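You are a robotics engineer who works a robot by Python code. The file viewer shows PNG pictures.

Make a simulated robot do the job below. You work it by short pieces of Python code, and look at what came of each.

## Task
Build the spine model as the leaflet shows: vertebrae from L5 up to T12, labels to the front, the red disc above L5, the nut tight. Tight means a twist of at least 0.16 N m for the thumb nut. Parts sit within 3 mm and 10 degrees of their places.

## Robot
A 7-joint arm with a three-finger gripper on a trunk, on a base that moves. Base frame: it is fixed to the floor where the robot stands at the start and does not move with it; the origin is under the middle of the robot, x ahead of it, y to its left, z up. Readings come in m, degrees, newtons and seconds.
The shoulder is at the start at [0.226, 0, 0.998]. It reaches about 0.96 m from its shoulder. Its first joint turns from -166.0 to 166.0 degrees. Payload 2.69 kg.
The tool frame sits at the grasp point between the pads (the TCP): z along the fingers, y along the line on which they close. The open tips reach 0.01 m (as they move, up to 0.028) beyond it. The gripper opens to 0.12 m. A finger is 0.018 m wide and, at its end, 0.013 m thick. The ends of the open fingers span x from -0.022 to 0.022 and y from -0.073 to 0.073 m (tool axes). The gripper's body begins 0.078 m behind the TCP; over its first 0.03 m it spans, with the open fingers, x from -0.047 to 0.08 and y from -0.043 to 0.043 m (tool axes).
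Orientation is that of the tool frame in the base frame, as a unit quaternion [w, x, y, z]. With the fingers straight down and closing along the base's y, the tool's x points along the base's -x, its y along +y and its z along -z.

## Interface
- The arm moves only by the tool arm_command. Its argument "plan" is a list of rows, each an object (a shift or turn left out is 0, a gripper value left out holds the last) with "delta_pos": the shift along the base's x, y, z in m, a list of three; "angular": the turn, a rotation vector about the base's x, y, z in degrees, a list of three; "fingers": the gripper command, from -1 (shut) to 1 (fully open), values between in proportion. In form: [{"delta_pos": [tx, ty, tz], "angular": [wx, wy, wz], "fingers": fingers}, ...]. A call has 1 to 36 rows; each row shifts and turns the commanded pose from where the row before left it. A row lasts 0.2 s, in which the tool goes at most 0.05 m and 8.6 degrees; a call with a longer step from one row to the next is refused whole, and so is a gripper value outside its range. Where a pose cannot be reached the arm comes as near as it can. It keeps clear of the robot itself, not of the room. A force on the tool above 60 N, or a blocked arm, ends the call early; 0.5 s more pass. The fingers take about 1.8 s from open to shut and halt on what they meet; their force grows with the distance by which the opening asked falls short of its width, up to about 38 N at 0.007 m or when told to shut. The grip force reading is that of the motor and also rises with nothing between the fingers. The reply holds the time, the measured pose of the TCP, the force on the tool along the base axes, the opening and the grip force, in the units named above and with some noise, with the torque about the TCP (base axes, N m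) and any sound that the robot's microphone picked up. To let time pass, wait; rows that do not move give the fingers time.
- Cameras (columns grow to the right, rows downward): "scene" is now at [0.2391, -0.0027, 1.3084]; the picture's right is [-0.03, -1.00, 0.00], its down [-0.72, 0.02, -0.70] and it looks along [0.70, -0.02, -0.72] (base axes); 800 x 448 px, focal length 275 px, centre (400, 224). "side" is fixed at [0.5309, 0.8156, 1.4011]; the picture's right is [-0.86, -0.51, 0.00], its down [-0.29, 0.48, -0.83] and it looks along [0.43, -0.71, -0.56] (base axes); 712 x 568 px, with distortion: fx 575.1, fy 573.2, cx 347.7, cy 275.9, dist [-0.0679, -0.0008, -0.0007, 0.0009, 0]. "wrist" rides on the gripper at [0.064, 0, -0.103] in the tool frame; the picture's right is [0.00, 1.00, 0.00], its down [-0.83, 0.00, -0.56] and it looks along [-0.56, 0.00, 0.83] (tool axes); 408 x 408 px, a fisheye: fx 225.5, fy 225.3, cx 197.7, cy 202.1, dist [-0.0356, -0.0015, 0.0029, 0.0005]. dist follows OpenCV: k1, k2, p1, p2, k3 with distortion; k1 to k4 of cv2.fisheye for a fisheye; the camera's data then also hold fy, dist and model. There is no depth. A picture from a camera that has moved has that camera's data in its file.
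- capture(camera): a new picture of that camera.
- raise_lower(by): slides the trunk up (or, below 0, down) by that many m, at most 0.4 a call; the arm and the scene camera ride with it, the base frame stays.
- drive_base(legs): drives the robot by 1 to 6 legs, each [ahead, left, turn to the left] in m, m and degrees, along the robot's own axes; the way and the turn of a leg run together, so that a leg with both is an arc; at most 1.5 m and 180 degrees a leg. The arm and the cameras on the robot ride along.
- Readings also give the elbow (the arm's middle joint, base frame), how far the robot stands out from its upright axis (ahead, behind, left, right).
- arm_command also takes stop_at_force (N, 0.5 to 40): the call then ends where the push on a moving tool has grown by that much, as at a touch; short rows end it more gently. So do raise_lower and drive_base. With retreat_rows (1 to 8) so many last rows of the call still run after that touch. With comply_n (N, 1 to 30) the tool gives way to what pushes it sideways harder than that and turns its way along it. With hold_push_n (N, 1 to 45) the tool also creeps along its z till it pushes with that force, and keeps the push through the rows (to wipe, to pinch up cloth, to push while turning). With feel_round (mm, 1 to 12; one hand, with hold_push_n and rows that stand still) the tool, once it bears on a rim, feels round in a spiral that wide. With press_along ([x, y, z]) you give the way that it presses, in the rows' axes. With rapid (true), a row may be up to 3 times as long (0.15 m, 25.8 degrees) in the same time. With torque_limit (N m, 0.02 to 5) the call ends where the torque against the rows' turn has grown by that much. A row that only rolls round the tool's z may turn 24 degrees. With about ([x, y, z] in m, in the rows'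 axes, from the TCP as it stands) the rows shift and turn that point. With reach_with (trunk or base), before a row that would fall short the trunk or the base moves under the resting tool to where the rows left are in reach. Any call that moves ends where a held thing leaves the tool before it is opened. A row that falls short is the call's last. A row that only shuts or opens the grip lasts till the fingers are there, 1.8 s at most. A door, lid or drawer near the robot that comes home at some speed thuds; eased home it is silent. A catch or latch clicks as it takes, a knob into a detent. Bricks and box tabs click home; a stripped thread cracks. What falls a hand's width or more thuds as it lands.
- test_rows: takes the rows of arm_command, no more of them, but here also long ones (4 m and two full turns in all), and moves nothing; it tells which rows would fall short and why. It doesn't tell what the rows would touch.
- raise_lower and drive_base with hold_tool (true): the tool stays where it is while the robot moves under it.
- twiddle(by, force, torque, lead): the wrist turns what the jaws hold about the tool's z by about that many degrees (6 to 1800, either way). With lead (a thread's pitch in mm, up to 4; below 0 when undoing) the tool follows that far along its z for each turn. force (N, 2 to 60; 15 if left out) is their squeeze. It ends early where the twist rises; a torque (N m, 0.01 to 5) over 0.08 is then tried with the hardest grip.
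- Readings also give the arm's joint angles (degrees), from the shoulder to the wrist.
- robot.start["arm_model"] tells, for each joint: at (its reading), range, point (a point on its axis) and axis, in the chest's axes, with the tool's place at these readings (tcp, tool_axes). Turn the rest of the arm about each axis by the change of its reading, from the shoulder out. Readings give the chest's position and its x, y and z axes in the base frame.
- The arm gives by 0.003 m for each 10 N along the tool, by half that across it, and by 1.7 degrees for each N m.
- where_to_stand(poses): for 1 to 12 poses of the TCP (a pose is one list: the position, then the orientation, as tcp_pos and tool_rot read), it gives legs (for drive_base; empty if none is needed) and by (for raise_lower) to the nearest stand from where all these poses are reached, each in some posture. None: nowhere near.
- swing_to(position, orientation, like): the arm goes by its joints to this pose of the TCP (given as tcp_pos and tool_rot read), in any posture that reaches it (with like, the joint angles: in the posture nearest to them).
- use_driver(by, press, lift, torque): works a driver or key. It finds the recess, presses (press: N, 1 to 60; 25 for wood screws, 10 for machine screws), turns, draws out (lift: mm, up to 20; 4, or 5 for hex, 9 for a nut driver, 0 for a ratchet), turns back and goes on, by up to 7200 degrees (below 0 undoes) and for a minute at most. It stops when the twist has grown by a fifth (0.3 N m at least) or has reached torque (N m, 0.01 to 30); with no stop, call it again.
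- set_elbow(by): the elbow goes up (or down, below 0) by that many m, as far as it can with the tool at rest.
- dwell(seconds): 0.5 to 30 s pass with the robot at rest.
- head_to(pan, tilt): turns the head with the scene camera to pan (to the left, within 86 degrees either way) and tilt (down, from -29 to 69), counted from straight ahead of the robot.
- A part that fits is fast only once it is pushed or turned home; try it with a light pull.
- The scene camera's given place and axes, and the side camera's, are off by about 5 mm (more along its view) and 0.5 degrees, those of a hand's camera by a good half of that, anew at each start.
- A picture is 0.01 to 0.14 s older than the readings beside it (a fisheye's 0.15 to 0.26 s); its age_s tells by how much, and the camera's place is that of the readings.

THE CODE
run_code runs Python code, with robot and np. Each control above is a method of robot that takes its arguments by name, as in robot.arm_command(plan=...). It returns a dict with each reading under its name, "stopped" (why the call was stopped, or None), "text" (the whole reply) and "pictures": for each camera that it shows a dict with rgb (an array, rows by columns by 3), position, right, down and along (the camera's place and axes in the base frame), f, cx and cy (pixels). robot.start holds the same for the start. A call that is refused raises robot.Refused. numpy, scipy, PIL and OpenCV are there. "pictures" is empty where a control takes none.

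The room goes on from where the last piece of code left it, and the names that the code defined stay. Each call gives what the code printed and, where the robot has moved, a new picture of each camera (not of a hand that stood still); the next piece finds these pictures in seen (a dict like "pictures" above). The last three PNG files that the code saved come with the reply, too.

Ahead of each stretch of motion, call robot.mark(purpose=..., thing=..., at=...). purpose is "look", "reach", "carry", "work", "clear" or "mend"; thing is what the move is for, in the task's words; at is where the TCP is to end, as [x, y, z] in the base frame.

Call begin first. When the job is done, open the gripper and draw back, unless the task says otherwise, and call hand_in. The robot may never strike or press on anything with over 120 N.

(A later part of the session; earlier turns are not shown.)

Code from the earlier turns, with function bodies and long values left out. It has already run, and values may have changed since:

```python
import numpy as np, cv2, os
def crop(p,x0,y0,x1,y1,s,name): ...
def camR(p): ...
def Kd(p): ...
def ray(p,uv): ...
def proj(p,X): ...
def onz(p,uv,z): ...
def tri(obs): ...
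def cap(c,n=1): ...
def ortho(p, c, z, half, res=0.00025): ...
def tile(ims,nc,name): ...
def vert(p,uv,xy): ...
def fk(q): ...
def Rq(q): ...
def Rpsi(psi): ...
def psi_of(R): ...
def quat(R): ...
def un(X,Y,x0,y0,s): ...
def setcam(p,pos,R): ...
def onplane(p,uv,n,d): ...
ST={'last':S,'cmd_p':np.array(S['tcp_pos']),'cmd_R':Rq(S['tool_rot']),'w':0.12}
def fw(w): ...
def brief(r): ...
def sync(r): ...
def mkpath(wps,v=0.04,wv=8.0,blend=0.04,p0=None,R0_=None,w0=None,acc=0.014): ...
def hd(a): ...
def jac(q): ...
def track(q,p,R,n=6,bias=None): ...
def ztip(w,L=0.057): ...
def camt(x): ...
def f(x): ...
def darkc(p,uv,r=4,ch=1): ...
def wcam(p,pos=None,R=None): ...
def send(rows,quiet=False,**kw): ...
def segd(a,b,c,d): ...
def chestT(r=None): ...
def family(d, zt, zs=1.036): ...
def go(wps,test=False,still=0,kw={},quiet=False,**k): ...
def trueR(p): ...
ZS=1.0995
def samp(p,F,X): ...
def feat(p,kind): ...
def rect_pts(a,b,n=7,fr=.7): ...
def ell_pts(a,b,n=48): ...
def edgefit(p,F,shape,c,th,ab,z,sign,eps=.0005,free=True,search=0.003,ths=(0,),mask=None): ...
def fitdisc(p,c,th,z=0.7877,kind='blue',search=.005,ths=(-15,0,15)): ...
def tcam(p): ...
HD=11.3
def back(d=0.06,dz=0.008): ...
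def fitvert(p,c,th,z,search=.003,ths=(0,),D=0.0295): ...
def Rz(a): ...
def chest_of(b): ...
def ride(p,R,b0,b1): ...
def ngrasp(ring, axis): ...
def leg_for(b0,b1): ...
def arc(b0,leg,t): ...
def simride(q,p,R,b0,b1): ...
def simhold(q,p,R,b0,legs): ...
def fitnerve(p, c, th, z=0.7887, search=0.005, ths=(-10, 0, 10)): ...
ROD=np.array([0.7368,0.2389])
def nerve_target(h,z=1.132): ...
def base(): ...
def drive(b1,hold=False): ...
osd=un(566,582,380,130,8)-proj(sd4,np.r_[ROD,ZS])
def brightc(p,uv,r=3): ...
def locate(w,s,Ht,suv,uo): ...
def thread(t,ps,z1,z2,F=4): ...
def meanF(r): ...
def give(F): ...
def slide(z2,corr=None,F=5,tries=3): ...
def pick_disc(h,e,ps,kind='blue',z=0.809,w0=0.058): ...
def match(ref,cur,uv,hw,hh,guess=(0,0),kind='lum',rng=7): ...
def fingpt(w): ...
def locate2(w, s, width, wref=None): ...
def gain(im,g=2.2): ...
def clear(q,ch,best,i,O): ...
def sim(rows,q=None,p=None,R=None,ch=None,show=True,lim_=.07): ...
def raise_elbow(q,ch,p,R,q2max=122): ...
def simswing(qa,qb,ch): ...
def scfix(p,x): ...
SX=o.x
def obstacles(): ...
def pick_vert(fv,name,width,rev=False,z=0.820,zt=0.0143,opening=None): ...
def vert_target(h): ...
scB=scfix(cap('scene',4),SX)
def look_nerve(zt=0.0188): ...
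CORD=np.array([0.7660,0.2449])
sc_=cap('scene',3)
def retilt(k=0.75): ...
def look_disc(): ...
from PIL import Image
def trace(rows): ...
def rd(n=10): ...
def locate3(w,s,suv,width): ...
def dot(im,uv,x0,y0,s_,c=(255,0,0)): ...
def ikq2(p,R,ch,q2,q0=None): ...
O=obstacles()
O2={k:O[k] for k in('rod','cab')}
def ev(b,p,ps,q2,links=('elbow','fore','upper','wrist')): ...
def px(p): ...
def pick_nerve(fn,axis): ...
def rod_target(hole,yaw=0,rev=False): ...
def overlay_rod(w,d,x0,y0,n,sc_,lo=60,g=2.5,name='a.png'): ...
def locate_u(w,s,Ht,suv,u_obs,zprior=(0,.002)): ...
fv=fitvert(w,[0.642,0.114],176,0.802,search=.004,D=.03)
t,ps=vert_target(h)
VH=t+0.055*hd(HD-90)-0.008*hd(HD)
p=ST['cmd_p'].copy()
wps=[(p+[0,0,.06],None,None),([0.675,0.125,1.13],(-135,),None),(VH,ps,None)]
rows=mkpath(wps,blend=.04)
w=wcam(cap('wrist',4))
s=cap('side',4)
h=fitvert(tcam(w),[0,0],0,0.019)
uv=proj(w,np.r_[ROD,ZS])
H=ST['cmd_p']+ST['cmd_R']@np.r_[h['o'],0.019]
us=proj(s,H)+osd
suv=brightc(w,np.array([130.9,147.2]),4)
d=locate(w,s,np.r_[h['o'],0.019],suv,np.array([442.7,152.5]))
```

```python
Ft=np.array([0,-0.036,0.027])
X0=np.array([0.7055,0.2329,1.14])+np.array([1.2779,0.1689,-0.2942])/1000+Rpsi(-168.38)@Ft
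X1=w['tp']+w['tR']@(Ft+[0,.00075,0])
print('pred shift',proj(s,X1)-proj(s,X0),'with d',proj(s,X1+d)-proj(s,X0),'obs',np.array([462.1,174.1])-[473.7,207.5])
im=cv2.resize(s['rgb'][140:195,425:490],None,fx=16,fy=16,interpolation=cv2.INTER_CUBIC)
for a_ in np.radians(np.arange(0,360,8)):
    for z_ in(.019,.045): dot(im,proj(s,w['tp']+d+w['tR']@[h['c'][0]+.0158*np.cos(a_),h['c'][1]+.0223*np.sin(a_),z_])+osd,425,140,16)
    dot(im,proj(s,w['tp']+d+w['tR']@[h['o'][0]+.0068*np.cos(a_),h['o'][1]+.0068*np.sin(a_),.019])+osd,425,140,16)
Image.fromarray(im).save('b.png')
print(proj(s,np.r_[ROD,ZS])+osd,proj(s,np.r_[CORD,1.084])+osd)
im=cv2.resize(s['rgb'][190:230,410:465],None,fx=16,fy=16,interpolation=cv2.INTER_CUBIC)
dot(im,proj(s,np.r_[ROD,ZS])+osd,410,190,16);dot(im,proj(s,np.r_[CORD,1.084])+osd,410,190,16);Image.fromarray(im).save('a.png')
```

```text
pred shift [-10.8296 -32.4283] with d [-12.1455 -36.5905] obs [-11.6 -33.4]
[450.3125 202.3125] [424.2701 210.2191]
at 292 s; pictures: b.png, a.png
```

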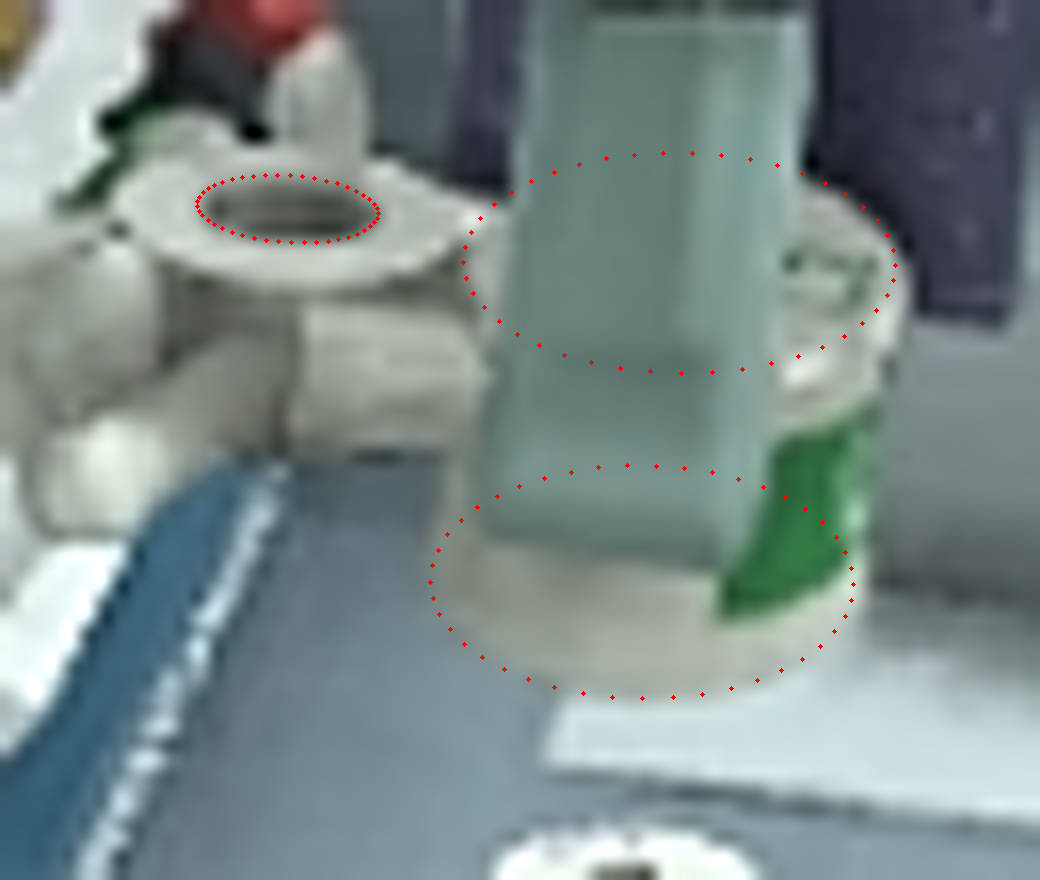

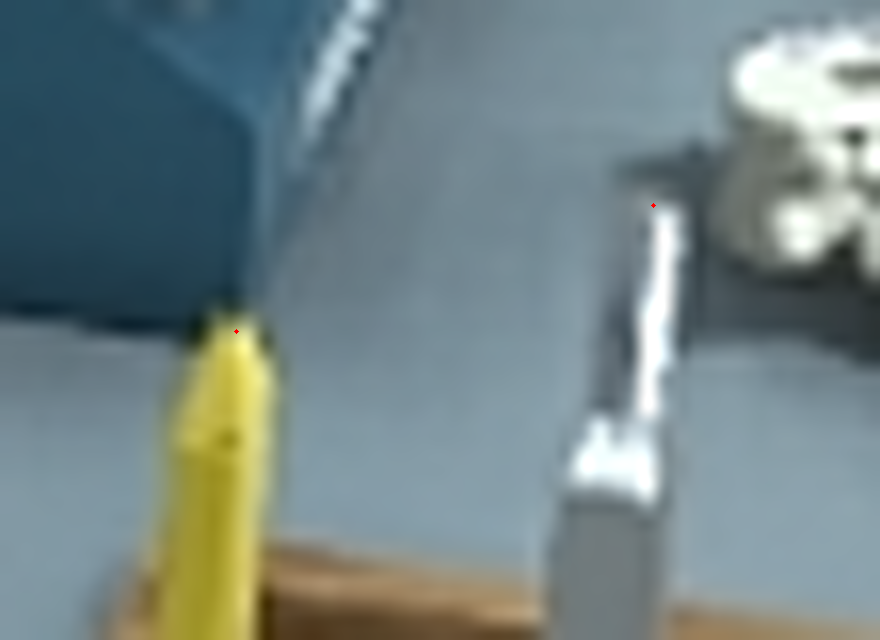

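```python
for zt in (0.015,0.017,0.019):
    hh=fitvert(tcam(w),[0,0],0,zt,D=.03); print(zt,hh['c'],hh['o'],hh['D'])
    dd=locate(w,s,np.r_[hh['o'],zt],suv,np.array([442.7,152.5])); tt,pp=vert_target(hh); print('  target in old cmd frame',tt[:2]-dd[:2],pp, 'finger shift',proj(s,X1+dd)-proj(s,X0))
```

```text
0.015 [0.0019 0.0004] [0.0308 0.0003] 0.028868867747866917
offset mm [0.2536 2.2078 1.8339] res [-0.0546 -0.151  -0.2378  0.0445]
  target in old cmd frame [0.7346 0.2367] -168.89796577954172 finger shift [-11.5665 -33.2558]
0.017 [0.0009 0.0004] [0.0303 0.0003] 0.029349424941484716
offset mm [0.9801 1.7702 3.5967] res [-0.053  -0.1461 -0.227   0.0464]
  target in old cmd frame [0.7348 0.2373] -168.89955537674822 finger shift [-11.8557 -34.9224]
0.019 [-0.0001  0.0004] [0.0297 0.0003] 0.029829424627368345
offset mm [1.7067 1.3326 5.3594] res [-0.0514 -0.1412 -0.2164  0.0484]
  target in old cmd frame [0.7351 0.238 ] -168.90083294232696 finger shift [-12.1455 -36.5905]
at 292 s; pictures: none, as the robot has not moved
```

```python
zt=0.0182; hh=fitvert(tcam(w),[0,0],0,zt,D=.03); d=locate(w,s,np.r_[hh['o'],zt],suv,np.array([442.7,152.5]))
ST['cmd_p']=ST['cmd_p']+d; t,ps=vert_target(hh)
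robot.mark(purpose='carry',thing='vertebra L2',at=[float(t[0]),float(t[1]),1.029])
r=go([([t[0],t[1],1.151],ps,None),([t[0],t[1],1.029],ps,None)],v=0.0058,blend=.003,still=2,kw=dict(stop_at_force=4.5))
crop(cap('side',2),380,150,500,330,5,'a.png')
```

```text
offset mm [1.4161 1.5076 4.6543] res [-0.0521 -0.1431 -0.2205  0.0476]
t 299.0 tcp [0.7344, 0.24, 1.0466] psi -168.41 tilt [-0.01  0.11] F [2.1, 0.7, -0.8] M [0.03, -0.04, 0.0] w 0.0446 gf 18.5 stopped stopped in row 30: the force on the tool changed by as much as was asked; the commanded pose now lies on the row's line, as far along as the tool got
   q [36.3, 116.9, -79.9, 88.7, -62.7, 99.5, 10.9] elbow [0.4001, 0.1331, 1.2069] base [0.0746, 0.5505, -34.6] chestz 1.0387
    ["joints allow a turn about the tool's z of: [160.0, -180.0]", "stopped in row 30: the force on the tool changed by as much as was asked; the commanded pose now lies on the row's line, as far along as the tool got"]
   cmd [0.7364 0.2392 1.0473] -168.90 read-cmd [-2.   0.8 -0.7]
at 299 s; pictures: scene, wrist, side, a.png
```

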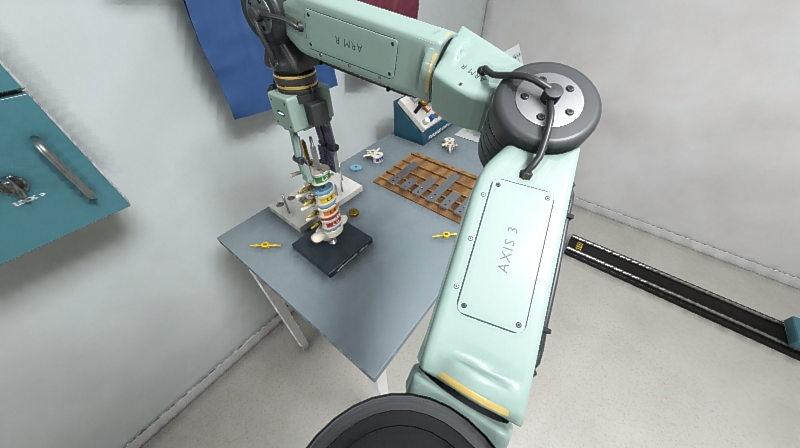

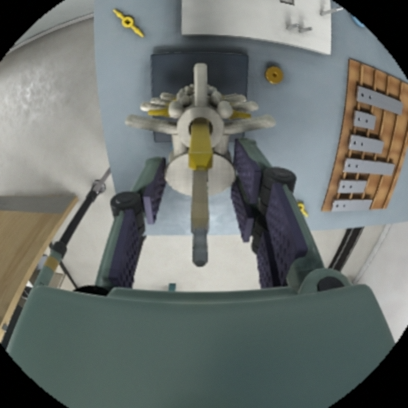

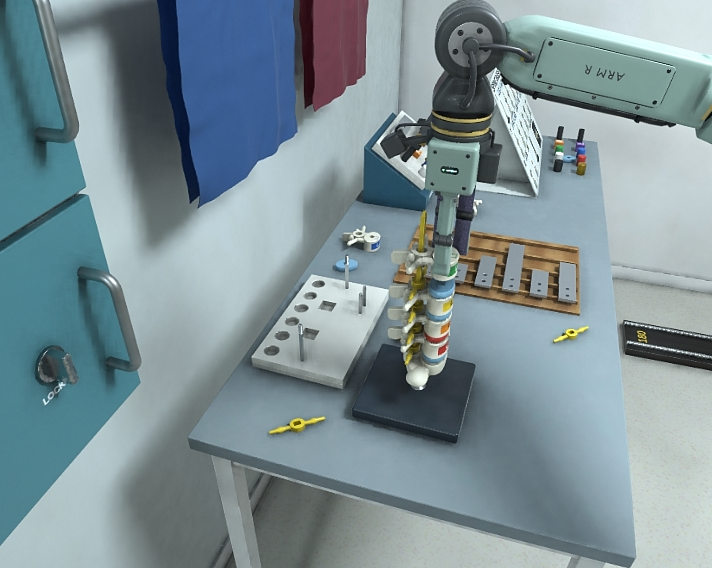

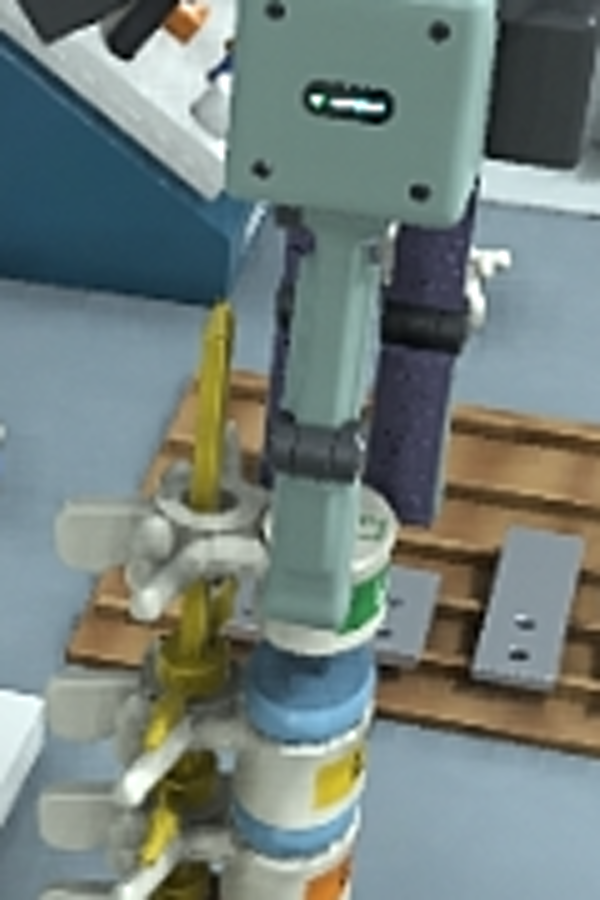

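```python
robot.mark(purpose='carry',thing='vertebra L2',at=[0.7374,0.2395,1.029])
ok=slide(1.029,corr=[0.001,0.0003,0]); print(ok)
crop(cap('side',2),380,150,500,330,5,'a.png')
```

```text
corr [1.  0.3 0. ]
t 300.6 tcp [0.7347, 0.239, 1.0304] psi -168.41 tilt [-0.13  0.1 ] F [0.8, -0.5, 0.9] M [-0.02, 0.01, 0.01] w 0.0446 gf 18.3 stopped None
   q [36.5, 115.8, -80.9, 90.2, -63.6, 98.1, 11.4] elbow [0.397, 0.1296, 1.2013] base [0.0746, 0.5505, -34.6] chestz 1.0387
    ['mean force: [0.02, -0.27, 0.62]', "joints allow a turn about the tool's z of: [160.0, -190.0]"]
   cmd [0.7374 0.2395 1.029 ] -168.90 read-cmd [-2.7 -0.5  1.4]
True
at 301 s; pictures: scene, wrist, side, a.png
```

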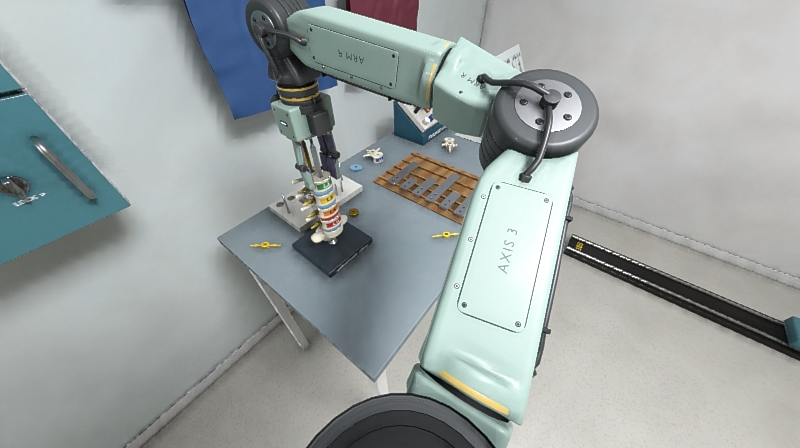

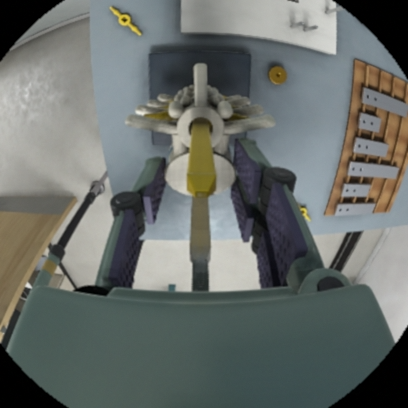

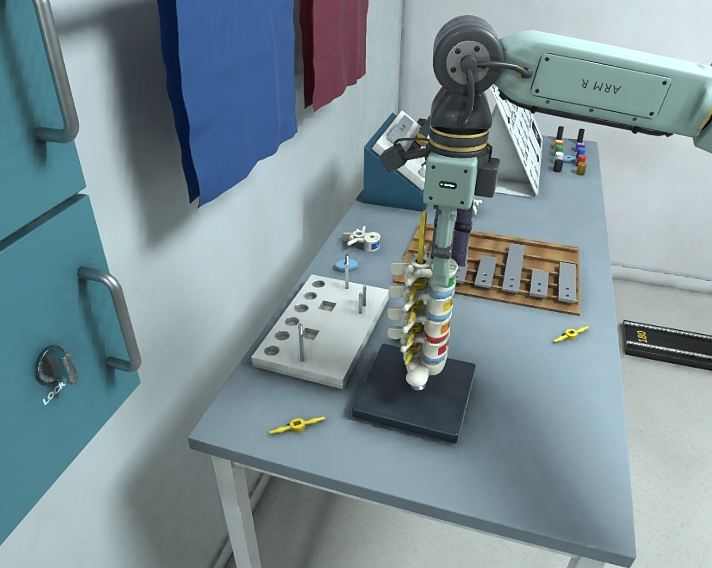

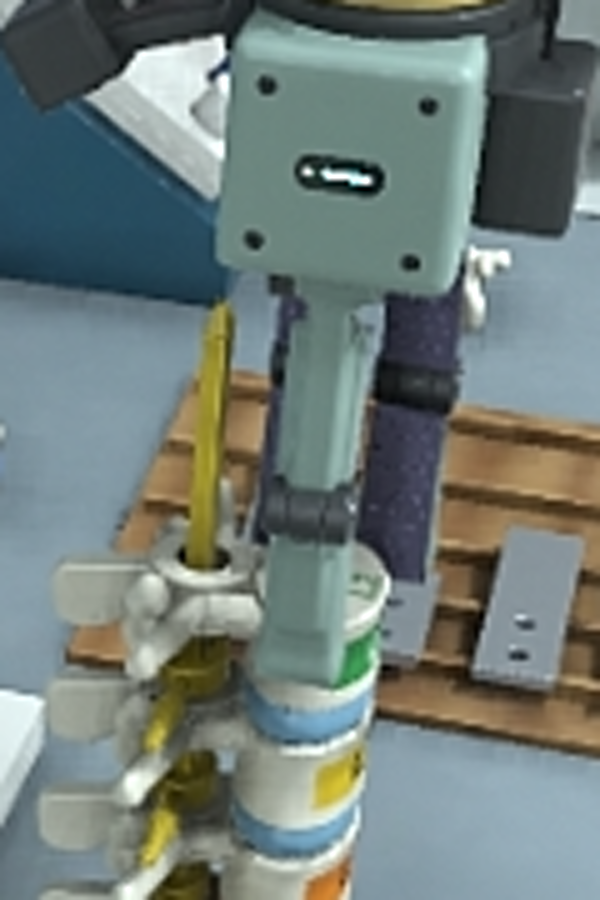

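```python
sd=cap('side',6); sc=cap('scene',4); S=scfix(sc,SX)
f5=fitnerve(sd,[.59,-.01],60,search=.012,ths=(-20,-10,0,10,20)); print(f5)
print(fitdisc(sd,[1.025,-.005],0,0.7887,search=.012,ths=(-30,0,30)))
SB=scfix(scB,SX) if 'given' not in scB else scB
tile([cv2.resize(ortho(P,c,z,.06),(500,500)) for P in (sd,scfix(sc_,SX)) for c,z in (([.59,-.01],.7887),([1.025,-.005],.7887),([1.025,-.10],.803))],3,'a.png')
Image.fromarray(seen['wrist']['rgb']).save('b.png')
```

```text
{'c': array([ 0.5883, -0.0147]), 'th': np.float64(58.9777414561035), 'ab': array([0.0045, 0.0031]), 'score': np.float64(5.680376362087235), 'tha': np.float64(58.80972763857736), 'off': np.float64(-0.0002740614227698719), 'n': 24}
({'c': array([ 1.0266, -0.0054]), 'th': np.float64(-26.063913506439604), 'ab': array([0.0022, 0.0036]), 'score': np.float64(4.533368209211986)}, {'c': array([ 1.0239, -0.0057]), 'th': np.float64(19.57164547486684), 'ab': array([0.022 , 0.0217]), 'score': np.float64(1.7916450210921215)})
at 301 s; pictures: a.png, b.png
```

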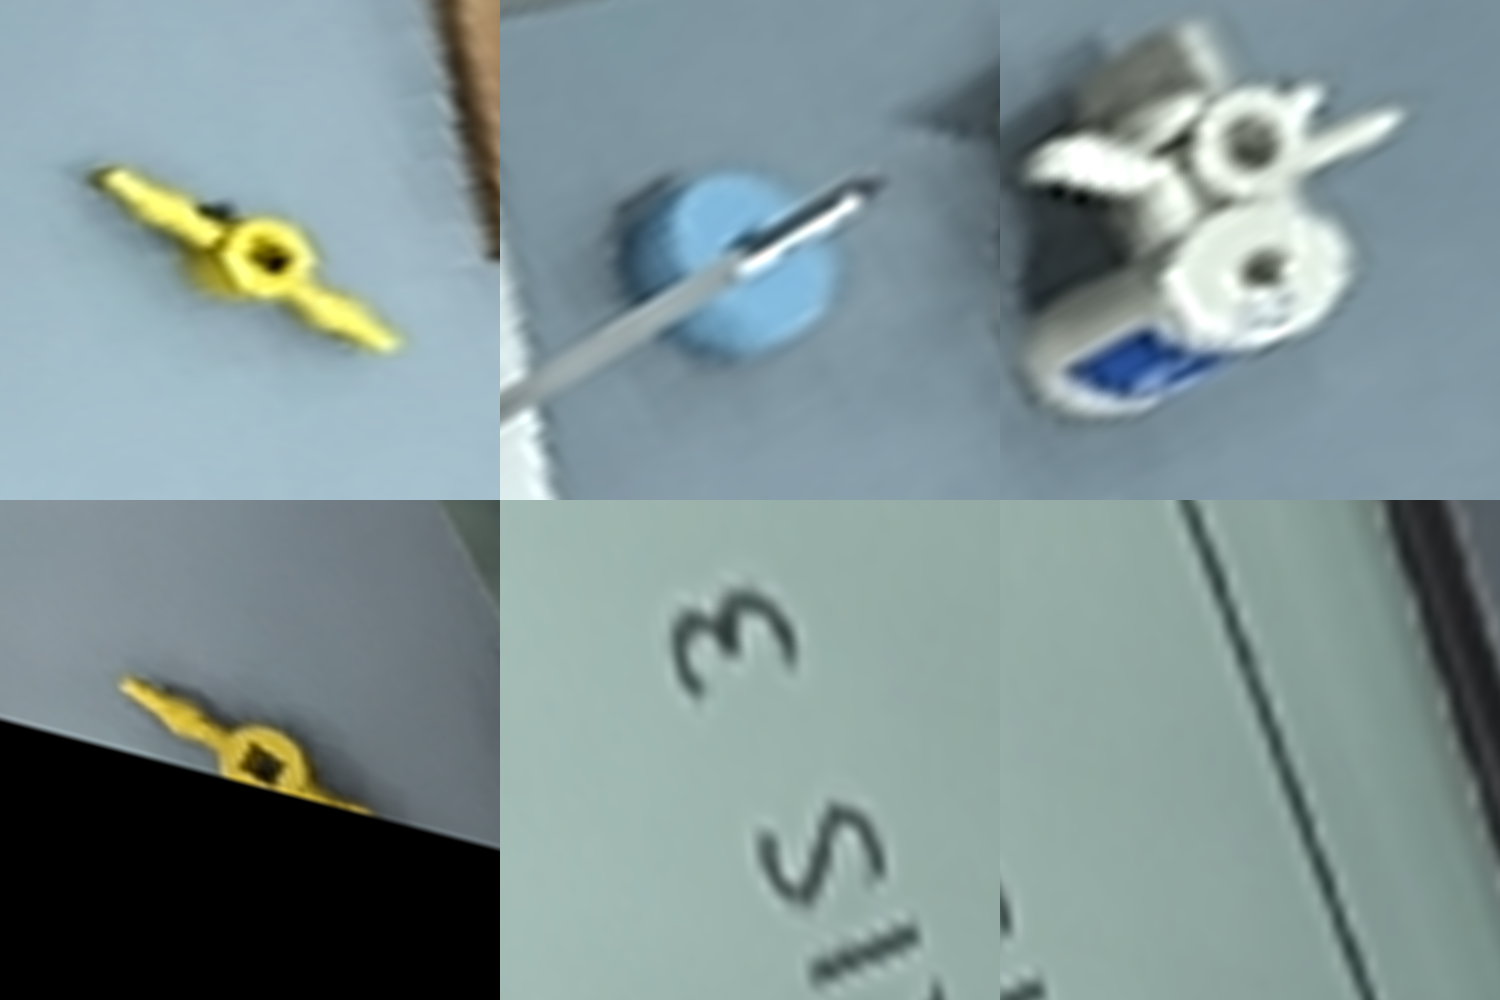

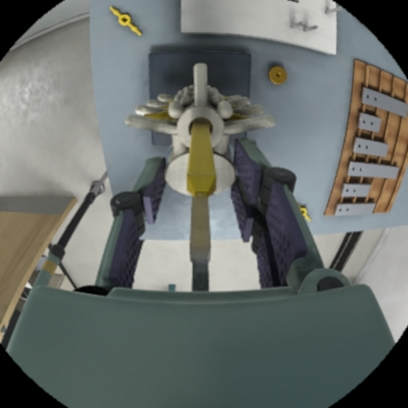

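```python
g5a,p5a=ngrasp(np.array([.5883,-.0147]),58.8); g5b,p5b=ngrasp(np.array([.5883,-.0147]),238.8)
def ev2(b,p,ps,q2,keys=('leaf','panel','rod','cloth')):
    ch=chest_of(b); q,ok=ikq2(np.array(p),Rpsi(ps),ch,q2)
    if not ok: return '--'
    best={}; clear(q,ch,best,0,{k:O[k] for k in keys}); k=min((k for k in best if k[0] not in('fing','palm','wrist','cam') or k[1]!='rod'),key=lambda k:best[k][0])
    return 'q1 %d q4 %d q6 %d q7 %d %s %.3f'%(q[0],q[3],q[5],q[6],k[0][:3]+k[1][:3],best[k][0])
for b in((.228,-.195,-10),(.2,-.16,-10),(.2,-.12,-20),(.19,-.05,-10),(.22,-.2,-25),(.24,-.27,-10)):
    x,y,_=b; tb=segd(np.r_[x,y,0],np.r_[x,y,0]+1e-9,np.array([.43,.35,0]),np.array([.732,-1.0,0])); print(b,'tb %.3f'%tb)
    for nm,p,ps,q2 in(('n5a',g5a,p5a,93),('n5b',g5b,p5b,93),('pl',[.77,.22,1.135],-88,121),('vp',[.737,.239,1.15],11,123),('d4',[1.025,-.005,.81],-65,93),('L1',[1.02,-.1,.82],10,93),('d5',[.77,-.795,.81],-43,93),('T12',[.93,-.385,.82],-40,93),('T12',[.93,-.385,.82],-40,110)):
        print('    ',nm,ev2(b,p,ps,q2))
```

```text
(0.228, -0.195, -10) tb 0.316
     n5a q1 4 q4 144 q6 87 q7 -98 upplea 0.152
     n5b q1 8 q4 153 q6 87 q7 85 elblea 0.137
     pl q1 -27 q4 64 q6 111 q7 -3 forrod 0.214
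     vp q1 -31 q4 61 q6 111 q7 -99 forrod 0.218
     d4 q1 5 q4 73 q6 88 q7 -56 wriclo 0.072
     L1 q1 18 q4 83 q6 89 q7 -135 wriclo 0.095
     d5 q1 82 q4 64 q6 88 q7 -164 finlea 0.033
     T12 q1 59 q4 103 q6 89 q7 -105 finpan 0.018
     T12 q1 57 q4 103 q6 72 q7 -108 finpan 0.018
(0.2, -0.16, -10) tb 0.336
     n5a q1 14 q4 146 q6 87 q7 -106 elblea 0.161
     n5b q1 20 q4 155 q6 87 q7 75 elblea 0.145
     pl q1 -20 q4 67 q6 110 q7 -5 forrod 0.214
     vp q1 -24 q4 65 q6 111 q7 -101 forrod 0.219
     d4 q1 6 q4 69 q6 88 q7 -62 wriclo 0.072
     L1 q1 19 q4 77 q6 89 q7 -141 wriclo 0.095
     d5 q1 72 q4 46 q6 88 q7 -173 finlea 0.033
     T12 q1 57 q4 94 q6 89 q7 -112 finpan 0.018
     T12 q1 54 q4 94 q6 72 q7 -116 finpan 0.018
(0.2, -0.12, -20) tb 0.327
     n5a q1 5 q4 145 q6 87 q7 -108 elblea 0.165
     n5b q1 12 q4 154 q6 87 q7 73 elblea 0.152
     pl q1 -30 q4 65 q6 110 q7 -7 forrod 0.213
     vp q1 -34 q4 64 q6 111 q7 -103 forrod 0.218
     d4 q1 -4 q4 66 q6 88 q7 -64 wriclo 0.072
     L1 q1 8 q4 74 q6 89 q7 -143 wriclo 0.095
     d5 q1 60 q4 42 q6 88 q7 -174 finlea 0.033
     T12 q1 45 q4 92 q6 89 q7 -113 finpan 0.018
     T12 q1 43 q4 92 q6 72 q7 -117 finpan 0.018
(0.19, -0.05, -10) tb 0.322
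     n5a q1 41 q4 156 q6 87 q7 -123 elblea 0.213
     n5b q1 54 q4 164 q6 87 q7 51 elblea 0.246
     pl q1 0 q4 84 q6 109 q7 -6 forrod 0.216
     vp q1 -3 q4 84 q6 110 q7 -100 forrod 0.221
     d4 q1 19 q4 73 q6 88 q7 -70 wriclo 0.072
     L1 q1 29 q4 76 q6 89 q7 -152 wriclo 0.095
     d5 --
     T12 q1 59 q4 80 q6 89 q7 -129 finpan 0.018
     T12 q1 56 q4 80 q6 72 q7 -133 finpan 0.018
(0.22, -0.2, -25) tb 0.325
     n5a q1 -18 q4 133 q6 87 q7 -102 upplea 0.151
     n5b q1 -13 q4 142 q6 87 q7 82 upplea 0.137
     pl q1 -59 q4 37 q6 112 q7 -16 forrod 0.209
     vp q1 -65 q4 32 q6 113 q7 -114 forrod 0.215
     d4 q1 -22 q4 56 q6 88 q7 -60 wriclo 0.072
     L1 q1 -7 q4 71 q6 89 q7 -136 wriclo 0.095
     d5 q1 68 q4 77 q6 88 q7 -153 finlea 0.033
     T12 q1 35 q4 100 q6 89 q7 -99 finpan 0.018
     T12 q1 33 q4 100 q6 72 q7 -102 finpan 0.018
(0.24, -0.27, -10) tb 0.321
     n5a q1 -9 q4 134 q6 87 q7 -95 upplea 0.145
     n5b q1 -6 q4 143 q6 87 q7 90 upplea 0.130
     pl q1 -45 q4 42 q6 112 q7 -9 forrod 0.211
     vp q1 -52 q4 36 q6 113 q7 -108 forrod 0.215
     d4 q1 -4 q4 66 q6 88 q7 -53 wriclo 0.072
     L1 q1 9 q4 80 q6 89 q7 -129 elblea 0.071
     d5 q1 90 q4 85 q6 88 q7 -151 finlea 0.033
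     T12 q1 53 q4 109 q6 89 q7 -94 forlea 0.015
     T12 q1 52 q4 109 q6 72 q7 -97 finpan 0.018
at 301 s; pictures: none, as the robot has not moved
```

```python
g3b,p3b=ngrasp(np.array([.871,.382]),230.6); print(g3b,p3b)
b0=base(); E1=(b0[0]+.005,b0[1],13)
H1=np.r_[g3b[:2],1.0]
wps=[(back(.065,.010),None,None),([0.69,0.35,1.04],-160,0.035),(H1,p3b,0.018)]
rows=mkpath(wps,w0=.057,blend=.035); print(robot.test_rows(plan=rows)['text'])
q=np.array(ST['last']['joint angles']); pp=ST['cmd_p'].copy(); RR=ST['cmd_R'].copy()
for i,x in enumerate(rows):
    q,pp,RR=sim([x],q,pp,RR,show=False); best={}; clear(q,chestT(),best,i,O2); print(i,np.round(pp,3),np.round((pp-np.r_[ROD,0])@np.c_[hd(HD),hd(HD+90)],3),np.round(q),{k[0]:v[0] for k,v in best.items() if v[0]<.06})
q,b=simhold(q,pp,RR,b0,[leg_for(b0,E1)])
rows2=mkpath([(g3b,p3b,None)],p0=pp,R0_=RR,w0=.018); q,pp,RR=sim(rows2,q,pp,RR,ch=chest_of(E1))
```

```text
[0.8539 0.362  0.807 ] 220.6
every row is in reach
0 [0.725 0.237 1.031] [-0.012  0.   ] [ 38. 116. -80.  92. -63.  98.  12.] {'wrist': 0.009, 'palm': -0.024, 'fing': -0.041, 'cam': 0.033}
1 [0.7   0.232 1.035] [-0.037  0.001] [ 43. 116. -78.  97. -62.  98.  13.] {'wrist': 0.022, 'palm': -0.006, 'fing': -0.016, 'cam': 0.029}
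2 [0.678 0.253 1.039] [-0.055  0.026] [ 45. 117. -75. 102. -60.  98.  15.] {'wrist': 0.039, 'palm': 0.015, 'fing': 0.008, 'cam': 0.033}
3 [0.682 0.289 1.04 ] [-0.044  0.06 ] [ 42. 118. -75. 104. -59.  97.  17.] {'wrist': 0.049, 'palm': 0.027, 'fing': 0.021}
4 [0.688 0.325 1.04 ] [-0.031  0.094] [ 38. 119. -75. 104. -58.  96.  19.] {'palm': 0.05, 'fing': 0.046}
5 [0.711 0.35  1.035] [-0.003  0.114] [ 32. 118. -77. 101. -60.  96.  17.] {}
6 [0.746 0.354 1.026] [0.032 0.111] [ 26. 117. -81.  95. -62.  96.  11.] {'fing': 0.058}
7 [0.782 0.357 1.018] [0.067 0.107] [ 21. 115. -83.  88. -65.  97.   4.] {'palm': 0.059}
8 [0.817 0.359 1.009] [0.102 0.102] [ 15. 113. -86.  80. -67.  98.  -3.] {}
9 [0.842 0.361 1.003] [0.127 0.099] [ 11. 112. -88.  74. -69.  98.  -9.] {}
10 [0.854 0.362 1.   ] [0.139 0.098] [  9. 112. -88.  71. -70.  98. -11.] {}
hold: q [ 73. 110. -86.  68. -73. 100. -30.] lim 12 elbow [0.5018 0.3278 1.1599] {('fore', 'rod'): 0.071, 'table': 0.404, 'post': 0.395} base [ 0.08  0.55 13.  ]
sim: q [ 75.  96. -96.  78. -83.  85. -25.] elbow [0.4984 0.3007 1.0689] lim 15 {'elbow-rod': (0.069, 6), 'fore-rod': (0.041, 6)}
at 301 s; pictures: scene, wrist, side
```

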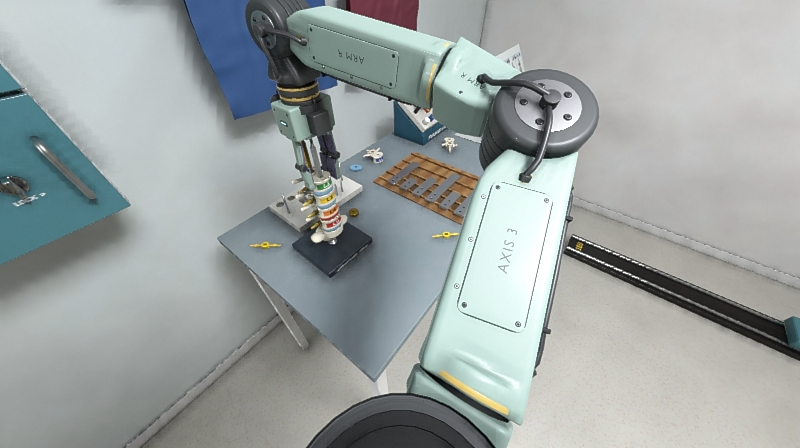

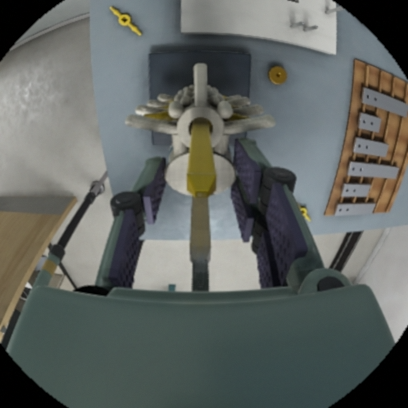

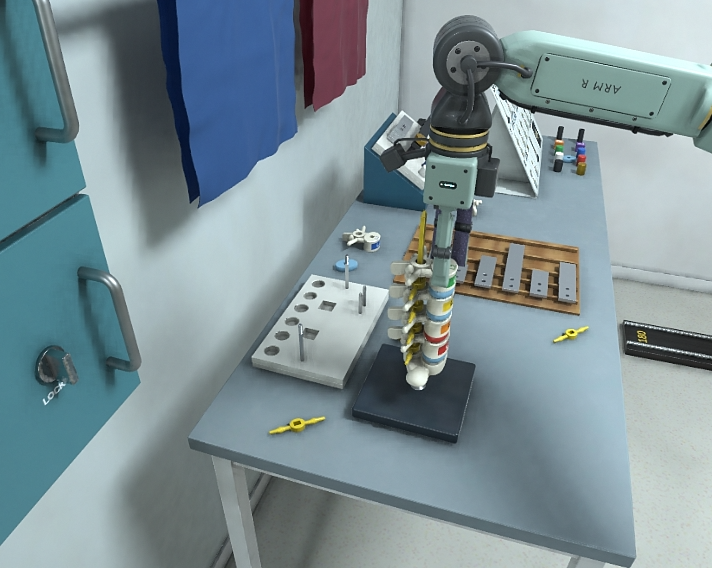

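```python
robot.mark(purpose='clear',thing='vertebra L2',at=[float(x) for x in back(.072,.018)])
r=send([{'fingers':fw(0.050)},{'fingers':fw(0.057)},{'delta_pos':[0,0,0]}])
robot.mark(purpose='reach',thing='nerve',at=[float(x) for x in g3b])
wps=[(back(.072,.018),None,None),([0.68,0.35,1.05],-160,0.035),(H1,p3b,0.018)]
r=go(wps,blend=.03)
crop(cap('side',3),380,210,480,370,6,'c.png')
r=drive(E1,hold=True)
w=wcam(cap('wrist',4)); fn=fitnerve(w,[.871,.382],50.6,search=.006); print(fn)
Image.fromarray(ortho(w,fn['c'],0.7887,.05,res=.000125)).save('a.png')
```

```text
t 302.2 tcp [0.7346, 0.2396, 1.0298] psi -168.41 tilt [-0.24  0.09] F [0.9, 0.8, -0.2] M [-0.01, -0.08, -0.01] w 0.0574 gf 0.1 stopped None
   q [36.5, 115.7, -81.0, 90.4, -63.7, 98.1, 11.5] elbow [0.397, 0.1296, 1.2013] base [0.0746, 0.5505, -34.6] chestz 1.0387
    ['mean force: [-0.02, -0.11, 0.47]', "joints allow a turn about the tool's z of: [160.0, -190.0]"]
   cmd [0.7374 0.2395 1.029 ] -168.90 read-cmd [-2.8  0.1  0.8]
t 305.2 tcp [0.8521, 0.3622, 1.0017] psi -139.03 tilt [-0.47 -0.05] F [-0.9, -0.4, -0.4] M [-0.01, -0.01, 0.01] w 0.0186 gf 0.1 stopped None
   q [8.5, 109.8, -86.0, 70.6, -72.2, 100.5, -11.3] elbow [0.5292, 0.2183, 1.1612] base [0.0746, 0.5505, -34.6] chestz 1.0387
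    ["joints allow a turn about the tool's z of: [190.0, -160.0]"]
   cmd [0.8539 0.362  1.    ] -139.40 read-cmd [-1.8  0.2  1.7]
t 312.3 tcp [0.8518, 0.3581, 1.0004] psi -139.14 tilt [-0.36 -0.01] F [0.1, 0.3, 0.5] M [-0.03, 0.04, -0.01] w 0.0186 gf 0.0 stopped None
   q [72.6, 107.5, -83.4, 68.7, -75.6, 102.5, -29.3] elbow [0.501, 0.3233, 1.1513] base [0.0789, 0.5493, 12.5] chestz 1.0387
   cmd [0.8536 0.3579 0.9987] -139.40 read-cmd [-1.8  0.2  1.7]
{'c': array([0.8735, 0.3813]), 'th': np.float64(50.42663302785937), 'ab': array([0.0045, 0.0028]), 'score': np.float64(4.350308736010592), 'tha': np.float64(50.48920739680671), 'off': np.float64(0.000489922512780938), 'n': 24}
at 312 s; pictures: scene, wrist, side, c.png, a.png
```

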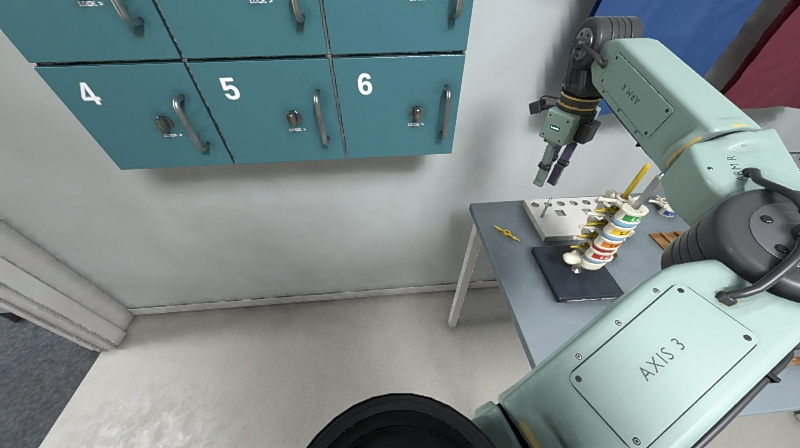

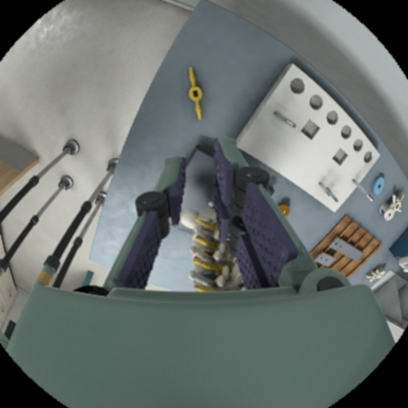

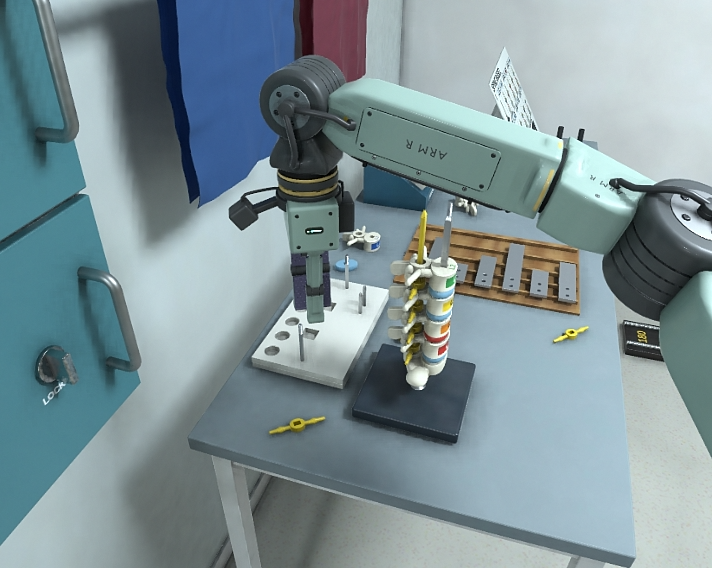

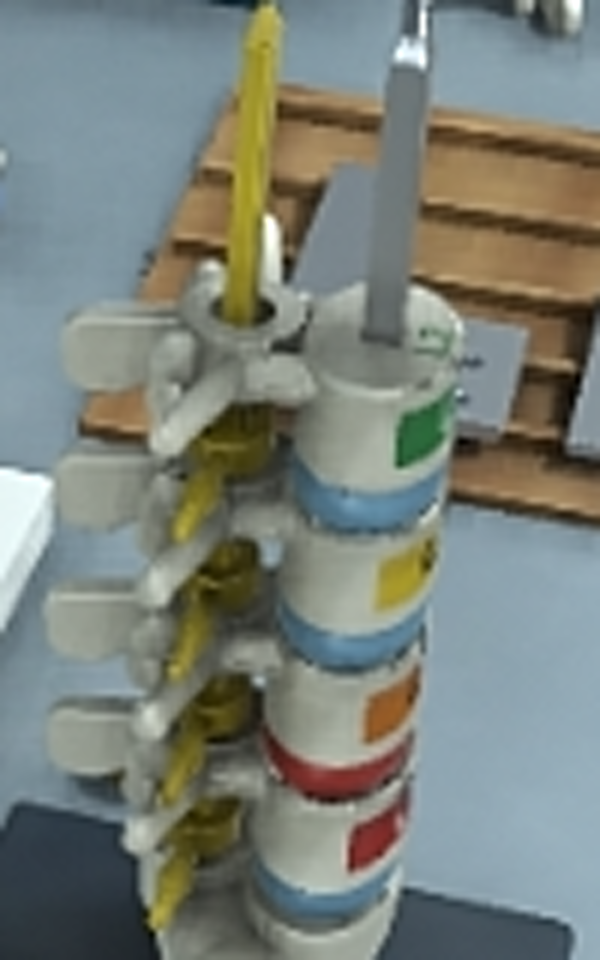

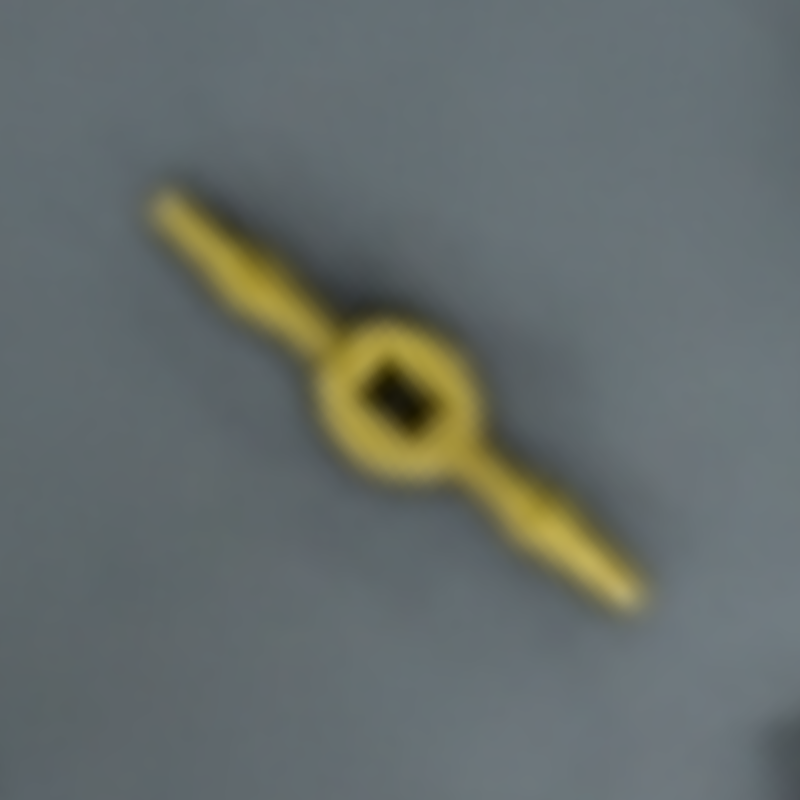

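```python
g,ps=ngrasp(fn['c'],fn['tha']+180)
robot.mark(purpose='reach',thing='nerve',at=[float(x) for x in g])
r=go([(np.r_[g[:2],0.866],ps,None)],still=1)
best={}; clear(np.array(r['joint angles']),chestT(),best,0,O2); print({k:v for k,v in best.items() if v[0]<.1})
w=wcam(cap('wrist',4)); fn=fitnerve(w,fn['c'],50.5); print(fn)
assert best[('fore','rod')][0]>.03 and fn['score']>3
h=pick_nerve(fn,fn['tha']+180)
```

```text
t 313.9 tcp [0.8528, 0.3623, 0.8702] psi -139.14 tilt [-0.36 -0.01] F [-0.5, 0.1, -0.1] M [0.0, 0.01, -0.01] w 0.0186 gf 0.1 stopped None
   q [74.8, 98.1, -90.0, 77.0, -82.0, 92.1, -25.7] elbow [0.4983, 0.3031, 1.0893] base [0.0789, 0.5493, 12.5] chestz 1.0387
    ["joints allow a turn about the tool's z of: [200.0, -140.0]"]
   cmd [0.8563 0.3614 0.866 ] -139.51 read-cmd [-3.5  0.9  4.2]
{('elbow', 'rod'): (0.069, 0), ('fore', 'rod'): (0.041, 0), ('wrist', 'rod'): (0.093, 0), ('palm', 'rod'): (0.089, 0), ('fing', 'rod'): (0.093, 0)}
{'c': array([0.8749, 0.382 ]), 'th': np.float64(50.57307939404082), 'ab': array([0.0045, 0.0031]), 'score': np.float64(5.760046460708091), 'tha': np.float64(50.52805250473764), 'off': np.float64(0.0005719354498576914), 'n': 24}
t 317.9 tcp [0.8558, 0.3632, 0.8096] psi -139.14 tilt [-0.25  0.03] F [0.6, 0.1, 0.1] M [0.01, -0.02, 0.03] w 0.0186 gf 0.1 stopped stopped in row 10: the force on the tool changed by as much as was asked; the commanded pose now lies on the row's line, as far along as the tool got
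   q [74.7, 93.7, -93.7, 77.7, -85.5, 87.4, -25.3] elbow [0.4999, 0.2985, 1.06] base [0.0789, 0.5493, 12.5] chestz 1.0386
    ["joints allow a turn about the tool's z of: [200.0, -140.0]", "stopped in row 10: the force on the tool changed by as much as was asked; the commanded pose now lies on the row's line, as far along as the tool got"]
   cmd [0.8578 0.3621 0.8062] -139.47 read-cmd [-2.   1.1  3.4]
touch z 0.8042 row 10 stopped in row 10: the force on the tool changed by as much as was asked; the commanded pose now lies on the row's line, as far along as the tool got
t 319.2 tcp [0.8551, 0.3624, 0.8086] psi -139.14 tilt [-0.25  0.03] F [-0.6, -0.2, 0.5] M [-0.01, -0.04, -0.02] w 0.0087 gf 14.0 stopped None
   q [74.7, 93.7, -93.7, 77.7, -85.4, 87.4, -25.3] elbow [0.4994, 0.298, 1.0565] base [0.0789, 0.5493, 12.5] chestz 1.0386
    ['mean force: [-0.21, -0.08, 0.83]', "joints allow a turn about the tool's z of: [200.0, -140.0]"]
   cmd [0.8578 0.3621 0.8034] -139.47 read-cmd [-2.7  0.3  5.2]
{'c': array([ 0.0255, -0.0042]), 'th': np.float64(-9.34493134603995), 'ab': array([0.0047, 0.0032]), 'score': np.float64(4.833521914193905), 'tha': np.float64(-10.244044492612641), 'off': np.float64(-0.00042352996335542393), 'n': 24}
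at 319 s; pictures: scene, wrist, side, a.png
```

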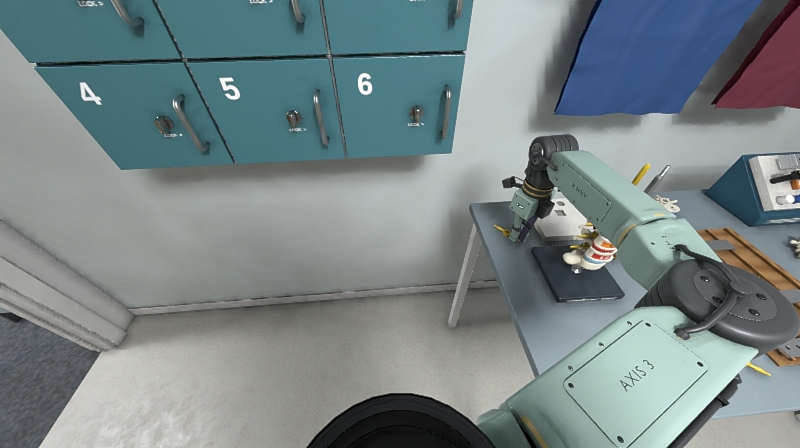

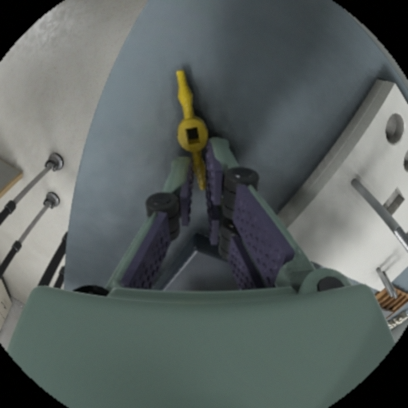

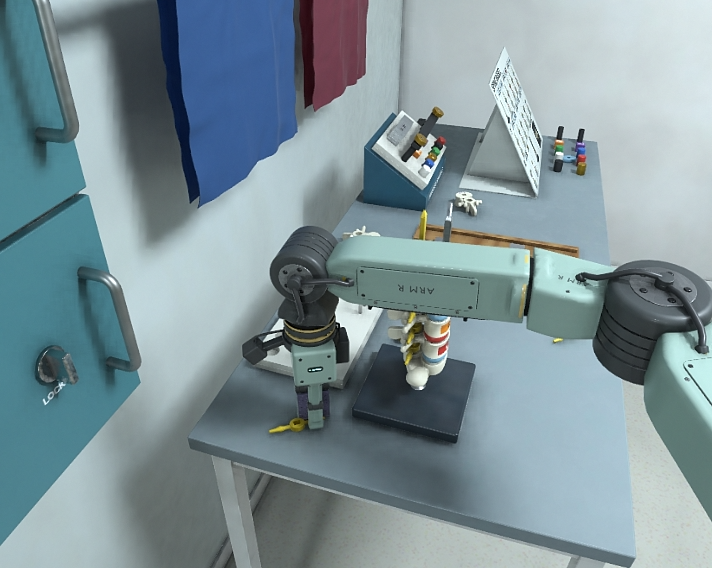

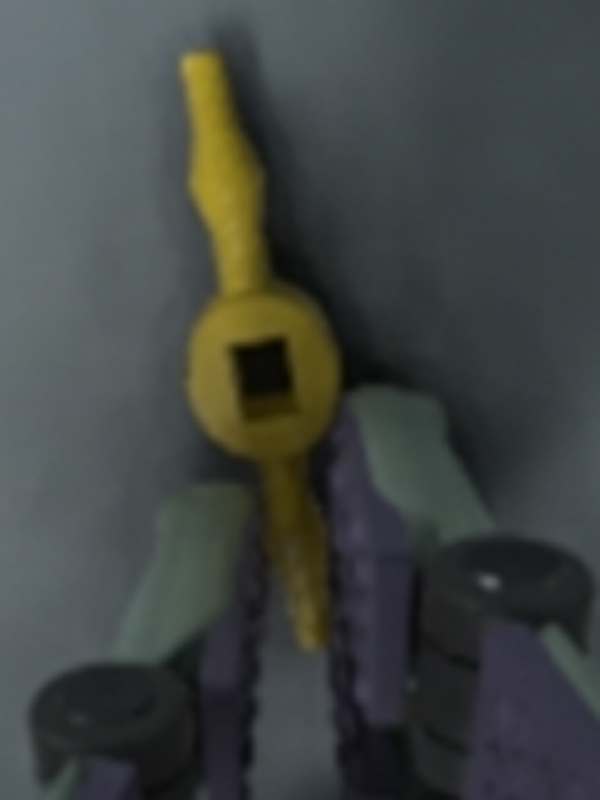

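```python
robot.mark(purpose='reach',thing='nerve',at=[float(x) for x in ST['cmd_p']])
r=send([{'fingers':fw(0.0023)},{'delta_pos':[0,0,0]},{'delta_pos':[0,0,0]}])
w=cap('wrist',3); h=fitnerve(tcam(w),[.026,-.004],-10,z=0.0188,search=.003,ths=(0,)); print(h)
crop(w,140,60,260,220,5,'a.png')
p=ST['cmd_p'].copy(); BP=(0.222,-0.20,-13)
H2=np.array([0.771,0.25,1.14])
wps=[(p+[0,0,.08],None,None),([0.80,0.33,1.11],-100,None),(H2,-88,None)]
rows=mkpath(wps,blend=.05); q,pp,RR=sim(rows); print(robot.test_rows(plan=rows)['text'])
leg=leg_for(base(),BP); print(leg); q,b=simhold(q,pp,RR,base(),[leg])
for t_ in np.linspace(0,1,9):
    bb=arc(base(),leg,t_); sh=np.array(bb[:2])+.226*hd(bb[2])[:2]; print(np.round(bb,3),round(np.linalg.norm(sh-H2[:2]),3),ev2(bb,H2,-88,122))
```

```text
t 324.8 tcp [0.8551, 0.3624, 0.8086] psi -139.14 tilt [-0.25  0.03] F [-0.3, -1.4, -0.3] M [0.01, 0.0, -0.02] w 0.0087 gf 14.0 stopped None
   q [74.7, 93.7, -93.7, 77.7, -85.4, 87.4, -25.3] elbow [0.4994, 0.298, 1.0565] base [0.0789, 0.5493, 12.5] chestz 1.0387
    ['mean force: [-0.15, -0.16, 0.02]', "joints allow a turn about the tool's z of: [200.0, -140.0]"]
   cmd [0.8578 0.3621 0.8034] -139.47 read-cmd [-2.7  0.3  5.2]
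{'c': array([ 0.0255, -0.0042]), 'th': np.float64(-9.379751864616459), 'ab': array([0.0047, 0.0032]), 'score': np.float64(5.095882263133001), 'tha': np.float64(-10.32394905151161), 'off': np.float64(-0.000494982453189466), 'n': 24}
sim: q [ 79. 118. -79.  53. -73. 115. -99.] elbow [0.4562 0.3249 1.2138] lim 0 {'elbow-rod': (0.066, 0), 'fore-rod': (0.04, 0), 'palm-rod': (0.061, 6), 'fing-rod': (-0.003, 10)}
would fall short: row 10, 11, 12 (row 10: the arm would meet the robot's body; short by 0.009 m and 1.0 degrees; another posture of the arm reaches the last pose; with reach_with the robot looks for a place from which the rows are in reach)
[0.14758309009405984, -0.7548832940856015, -25.5]
hold: q [ -45.  132. -114.   47.  -44.  104.  -17.] lim -26 elbow [ 0.6606 -0.0767  1.2664] {'table': 0.268, 'post': 0.449} base [  0.222  -0.2   -13.   ]
[ 0.079  0.549 12.5  ] 0.586 q1 79 q4 52 q6 111 q7 -100 forrod 0.198
[0.115 0.46  9.312] 0.498 q1 86 q4 78 q6 109 q7 -80 forrod 0.200
[0.146 0.369 6.125] 0.425 q1 83 q4 93 q6 108 q7 -62 forrod 0.202
[0.172 0.277 2.938] 0.376 q1 73 q4 102 q6 108 q7 -44 forrod 0.206
[ 0.192  0.183 -0.25 ] 0.359 q1 55 q4 105 q6 107 q7 -26 forrod 0.209
[ 0.208  0.088 -3.438] 0.381 q1 32 q4 101 q6 108 q7 -11 forrod 0.212
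[ 0.218 -0.008 -6.625] 0.434 q1 9 q4 92 q6 108 q7 -2 forrod 0.212
[ 0.223 -0.104 -9.813] 0.51 q1 -14 q4 75 q6 110 q7 -1 forrod 0.210
[  0.222  -0.2   -13.   ] 0.599 q1 -42 q4 47 q6 111 q7 -10 forrod 0.205
at 325 s; pictures: scene, wrist, side, a.png
```

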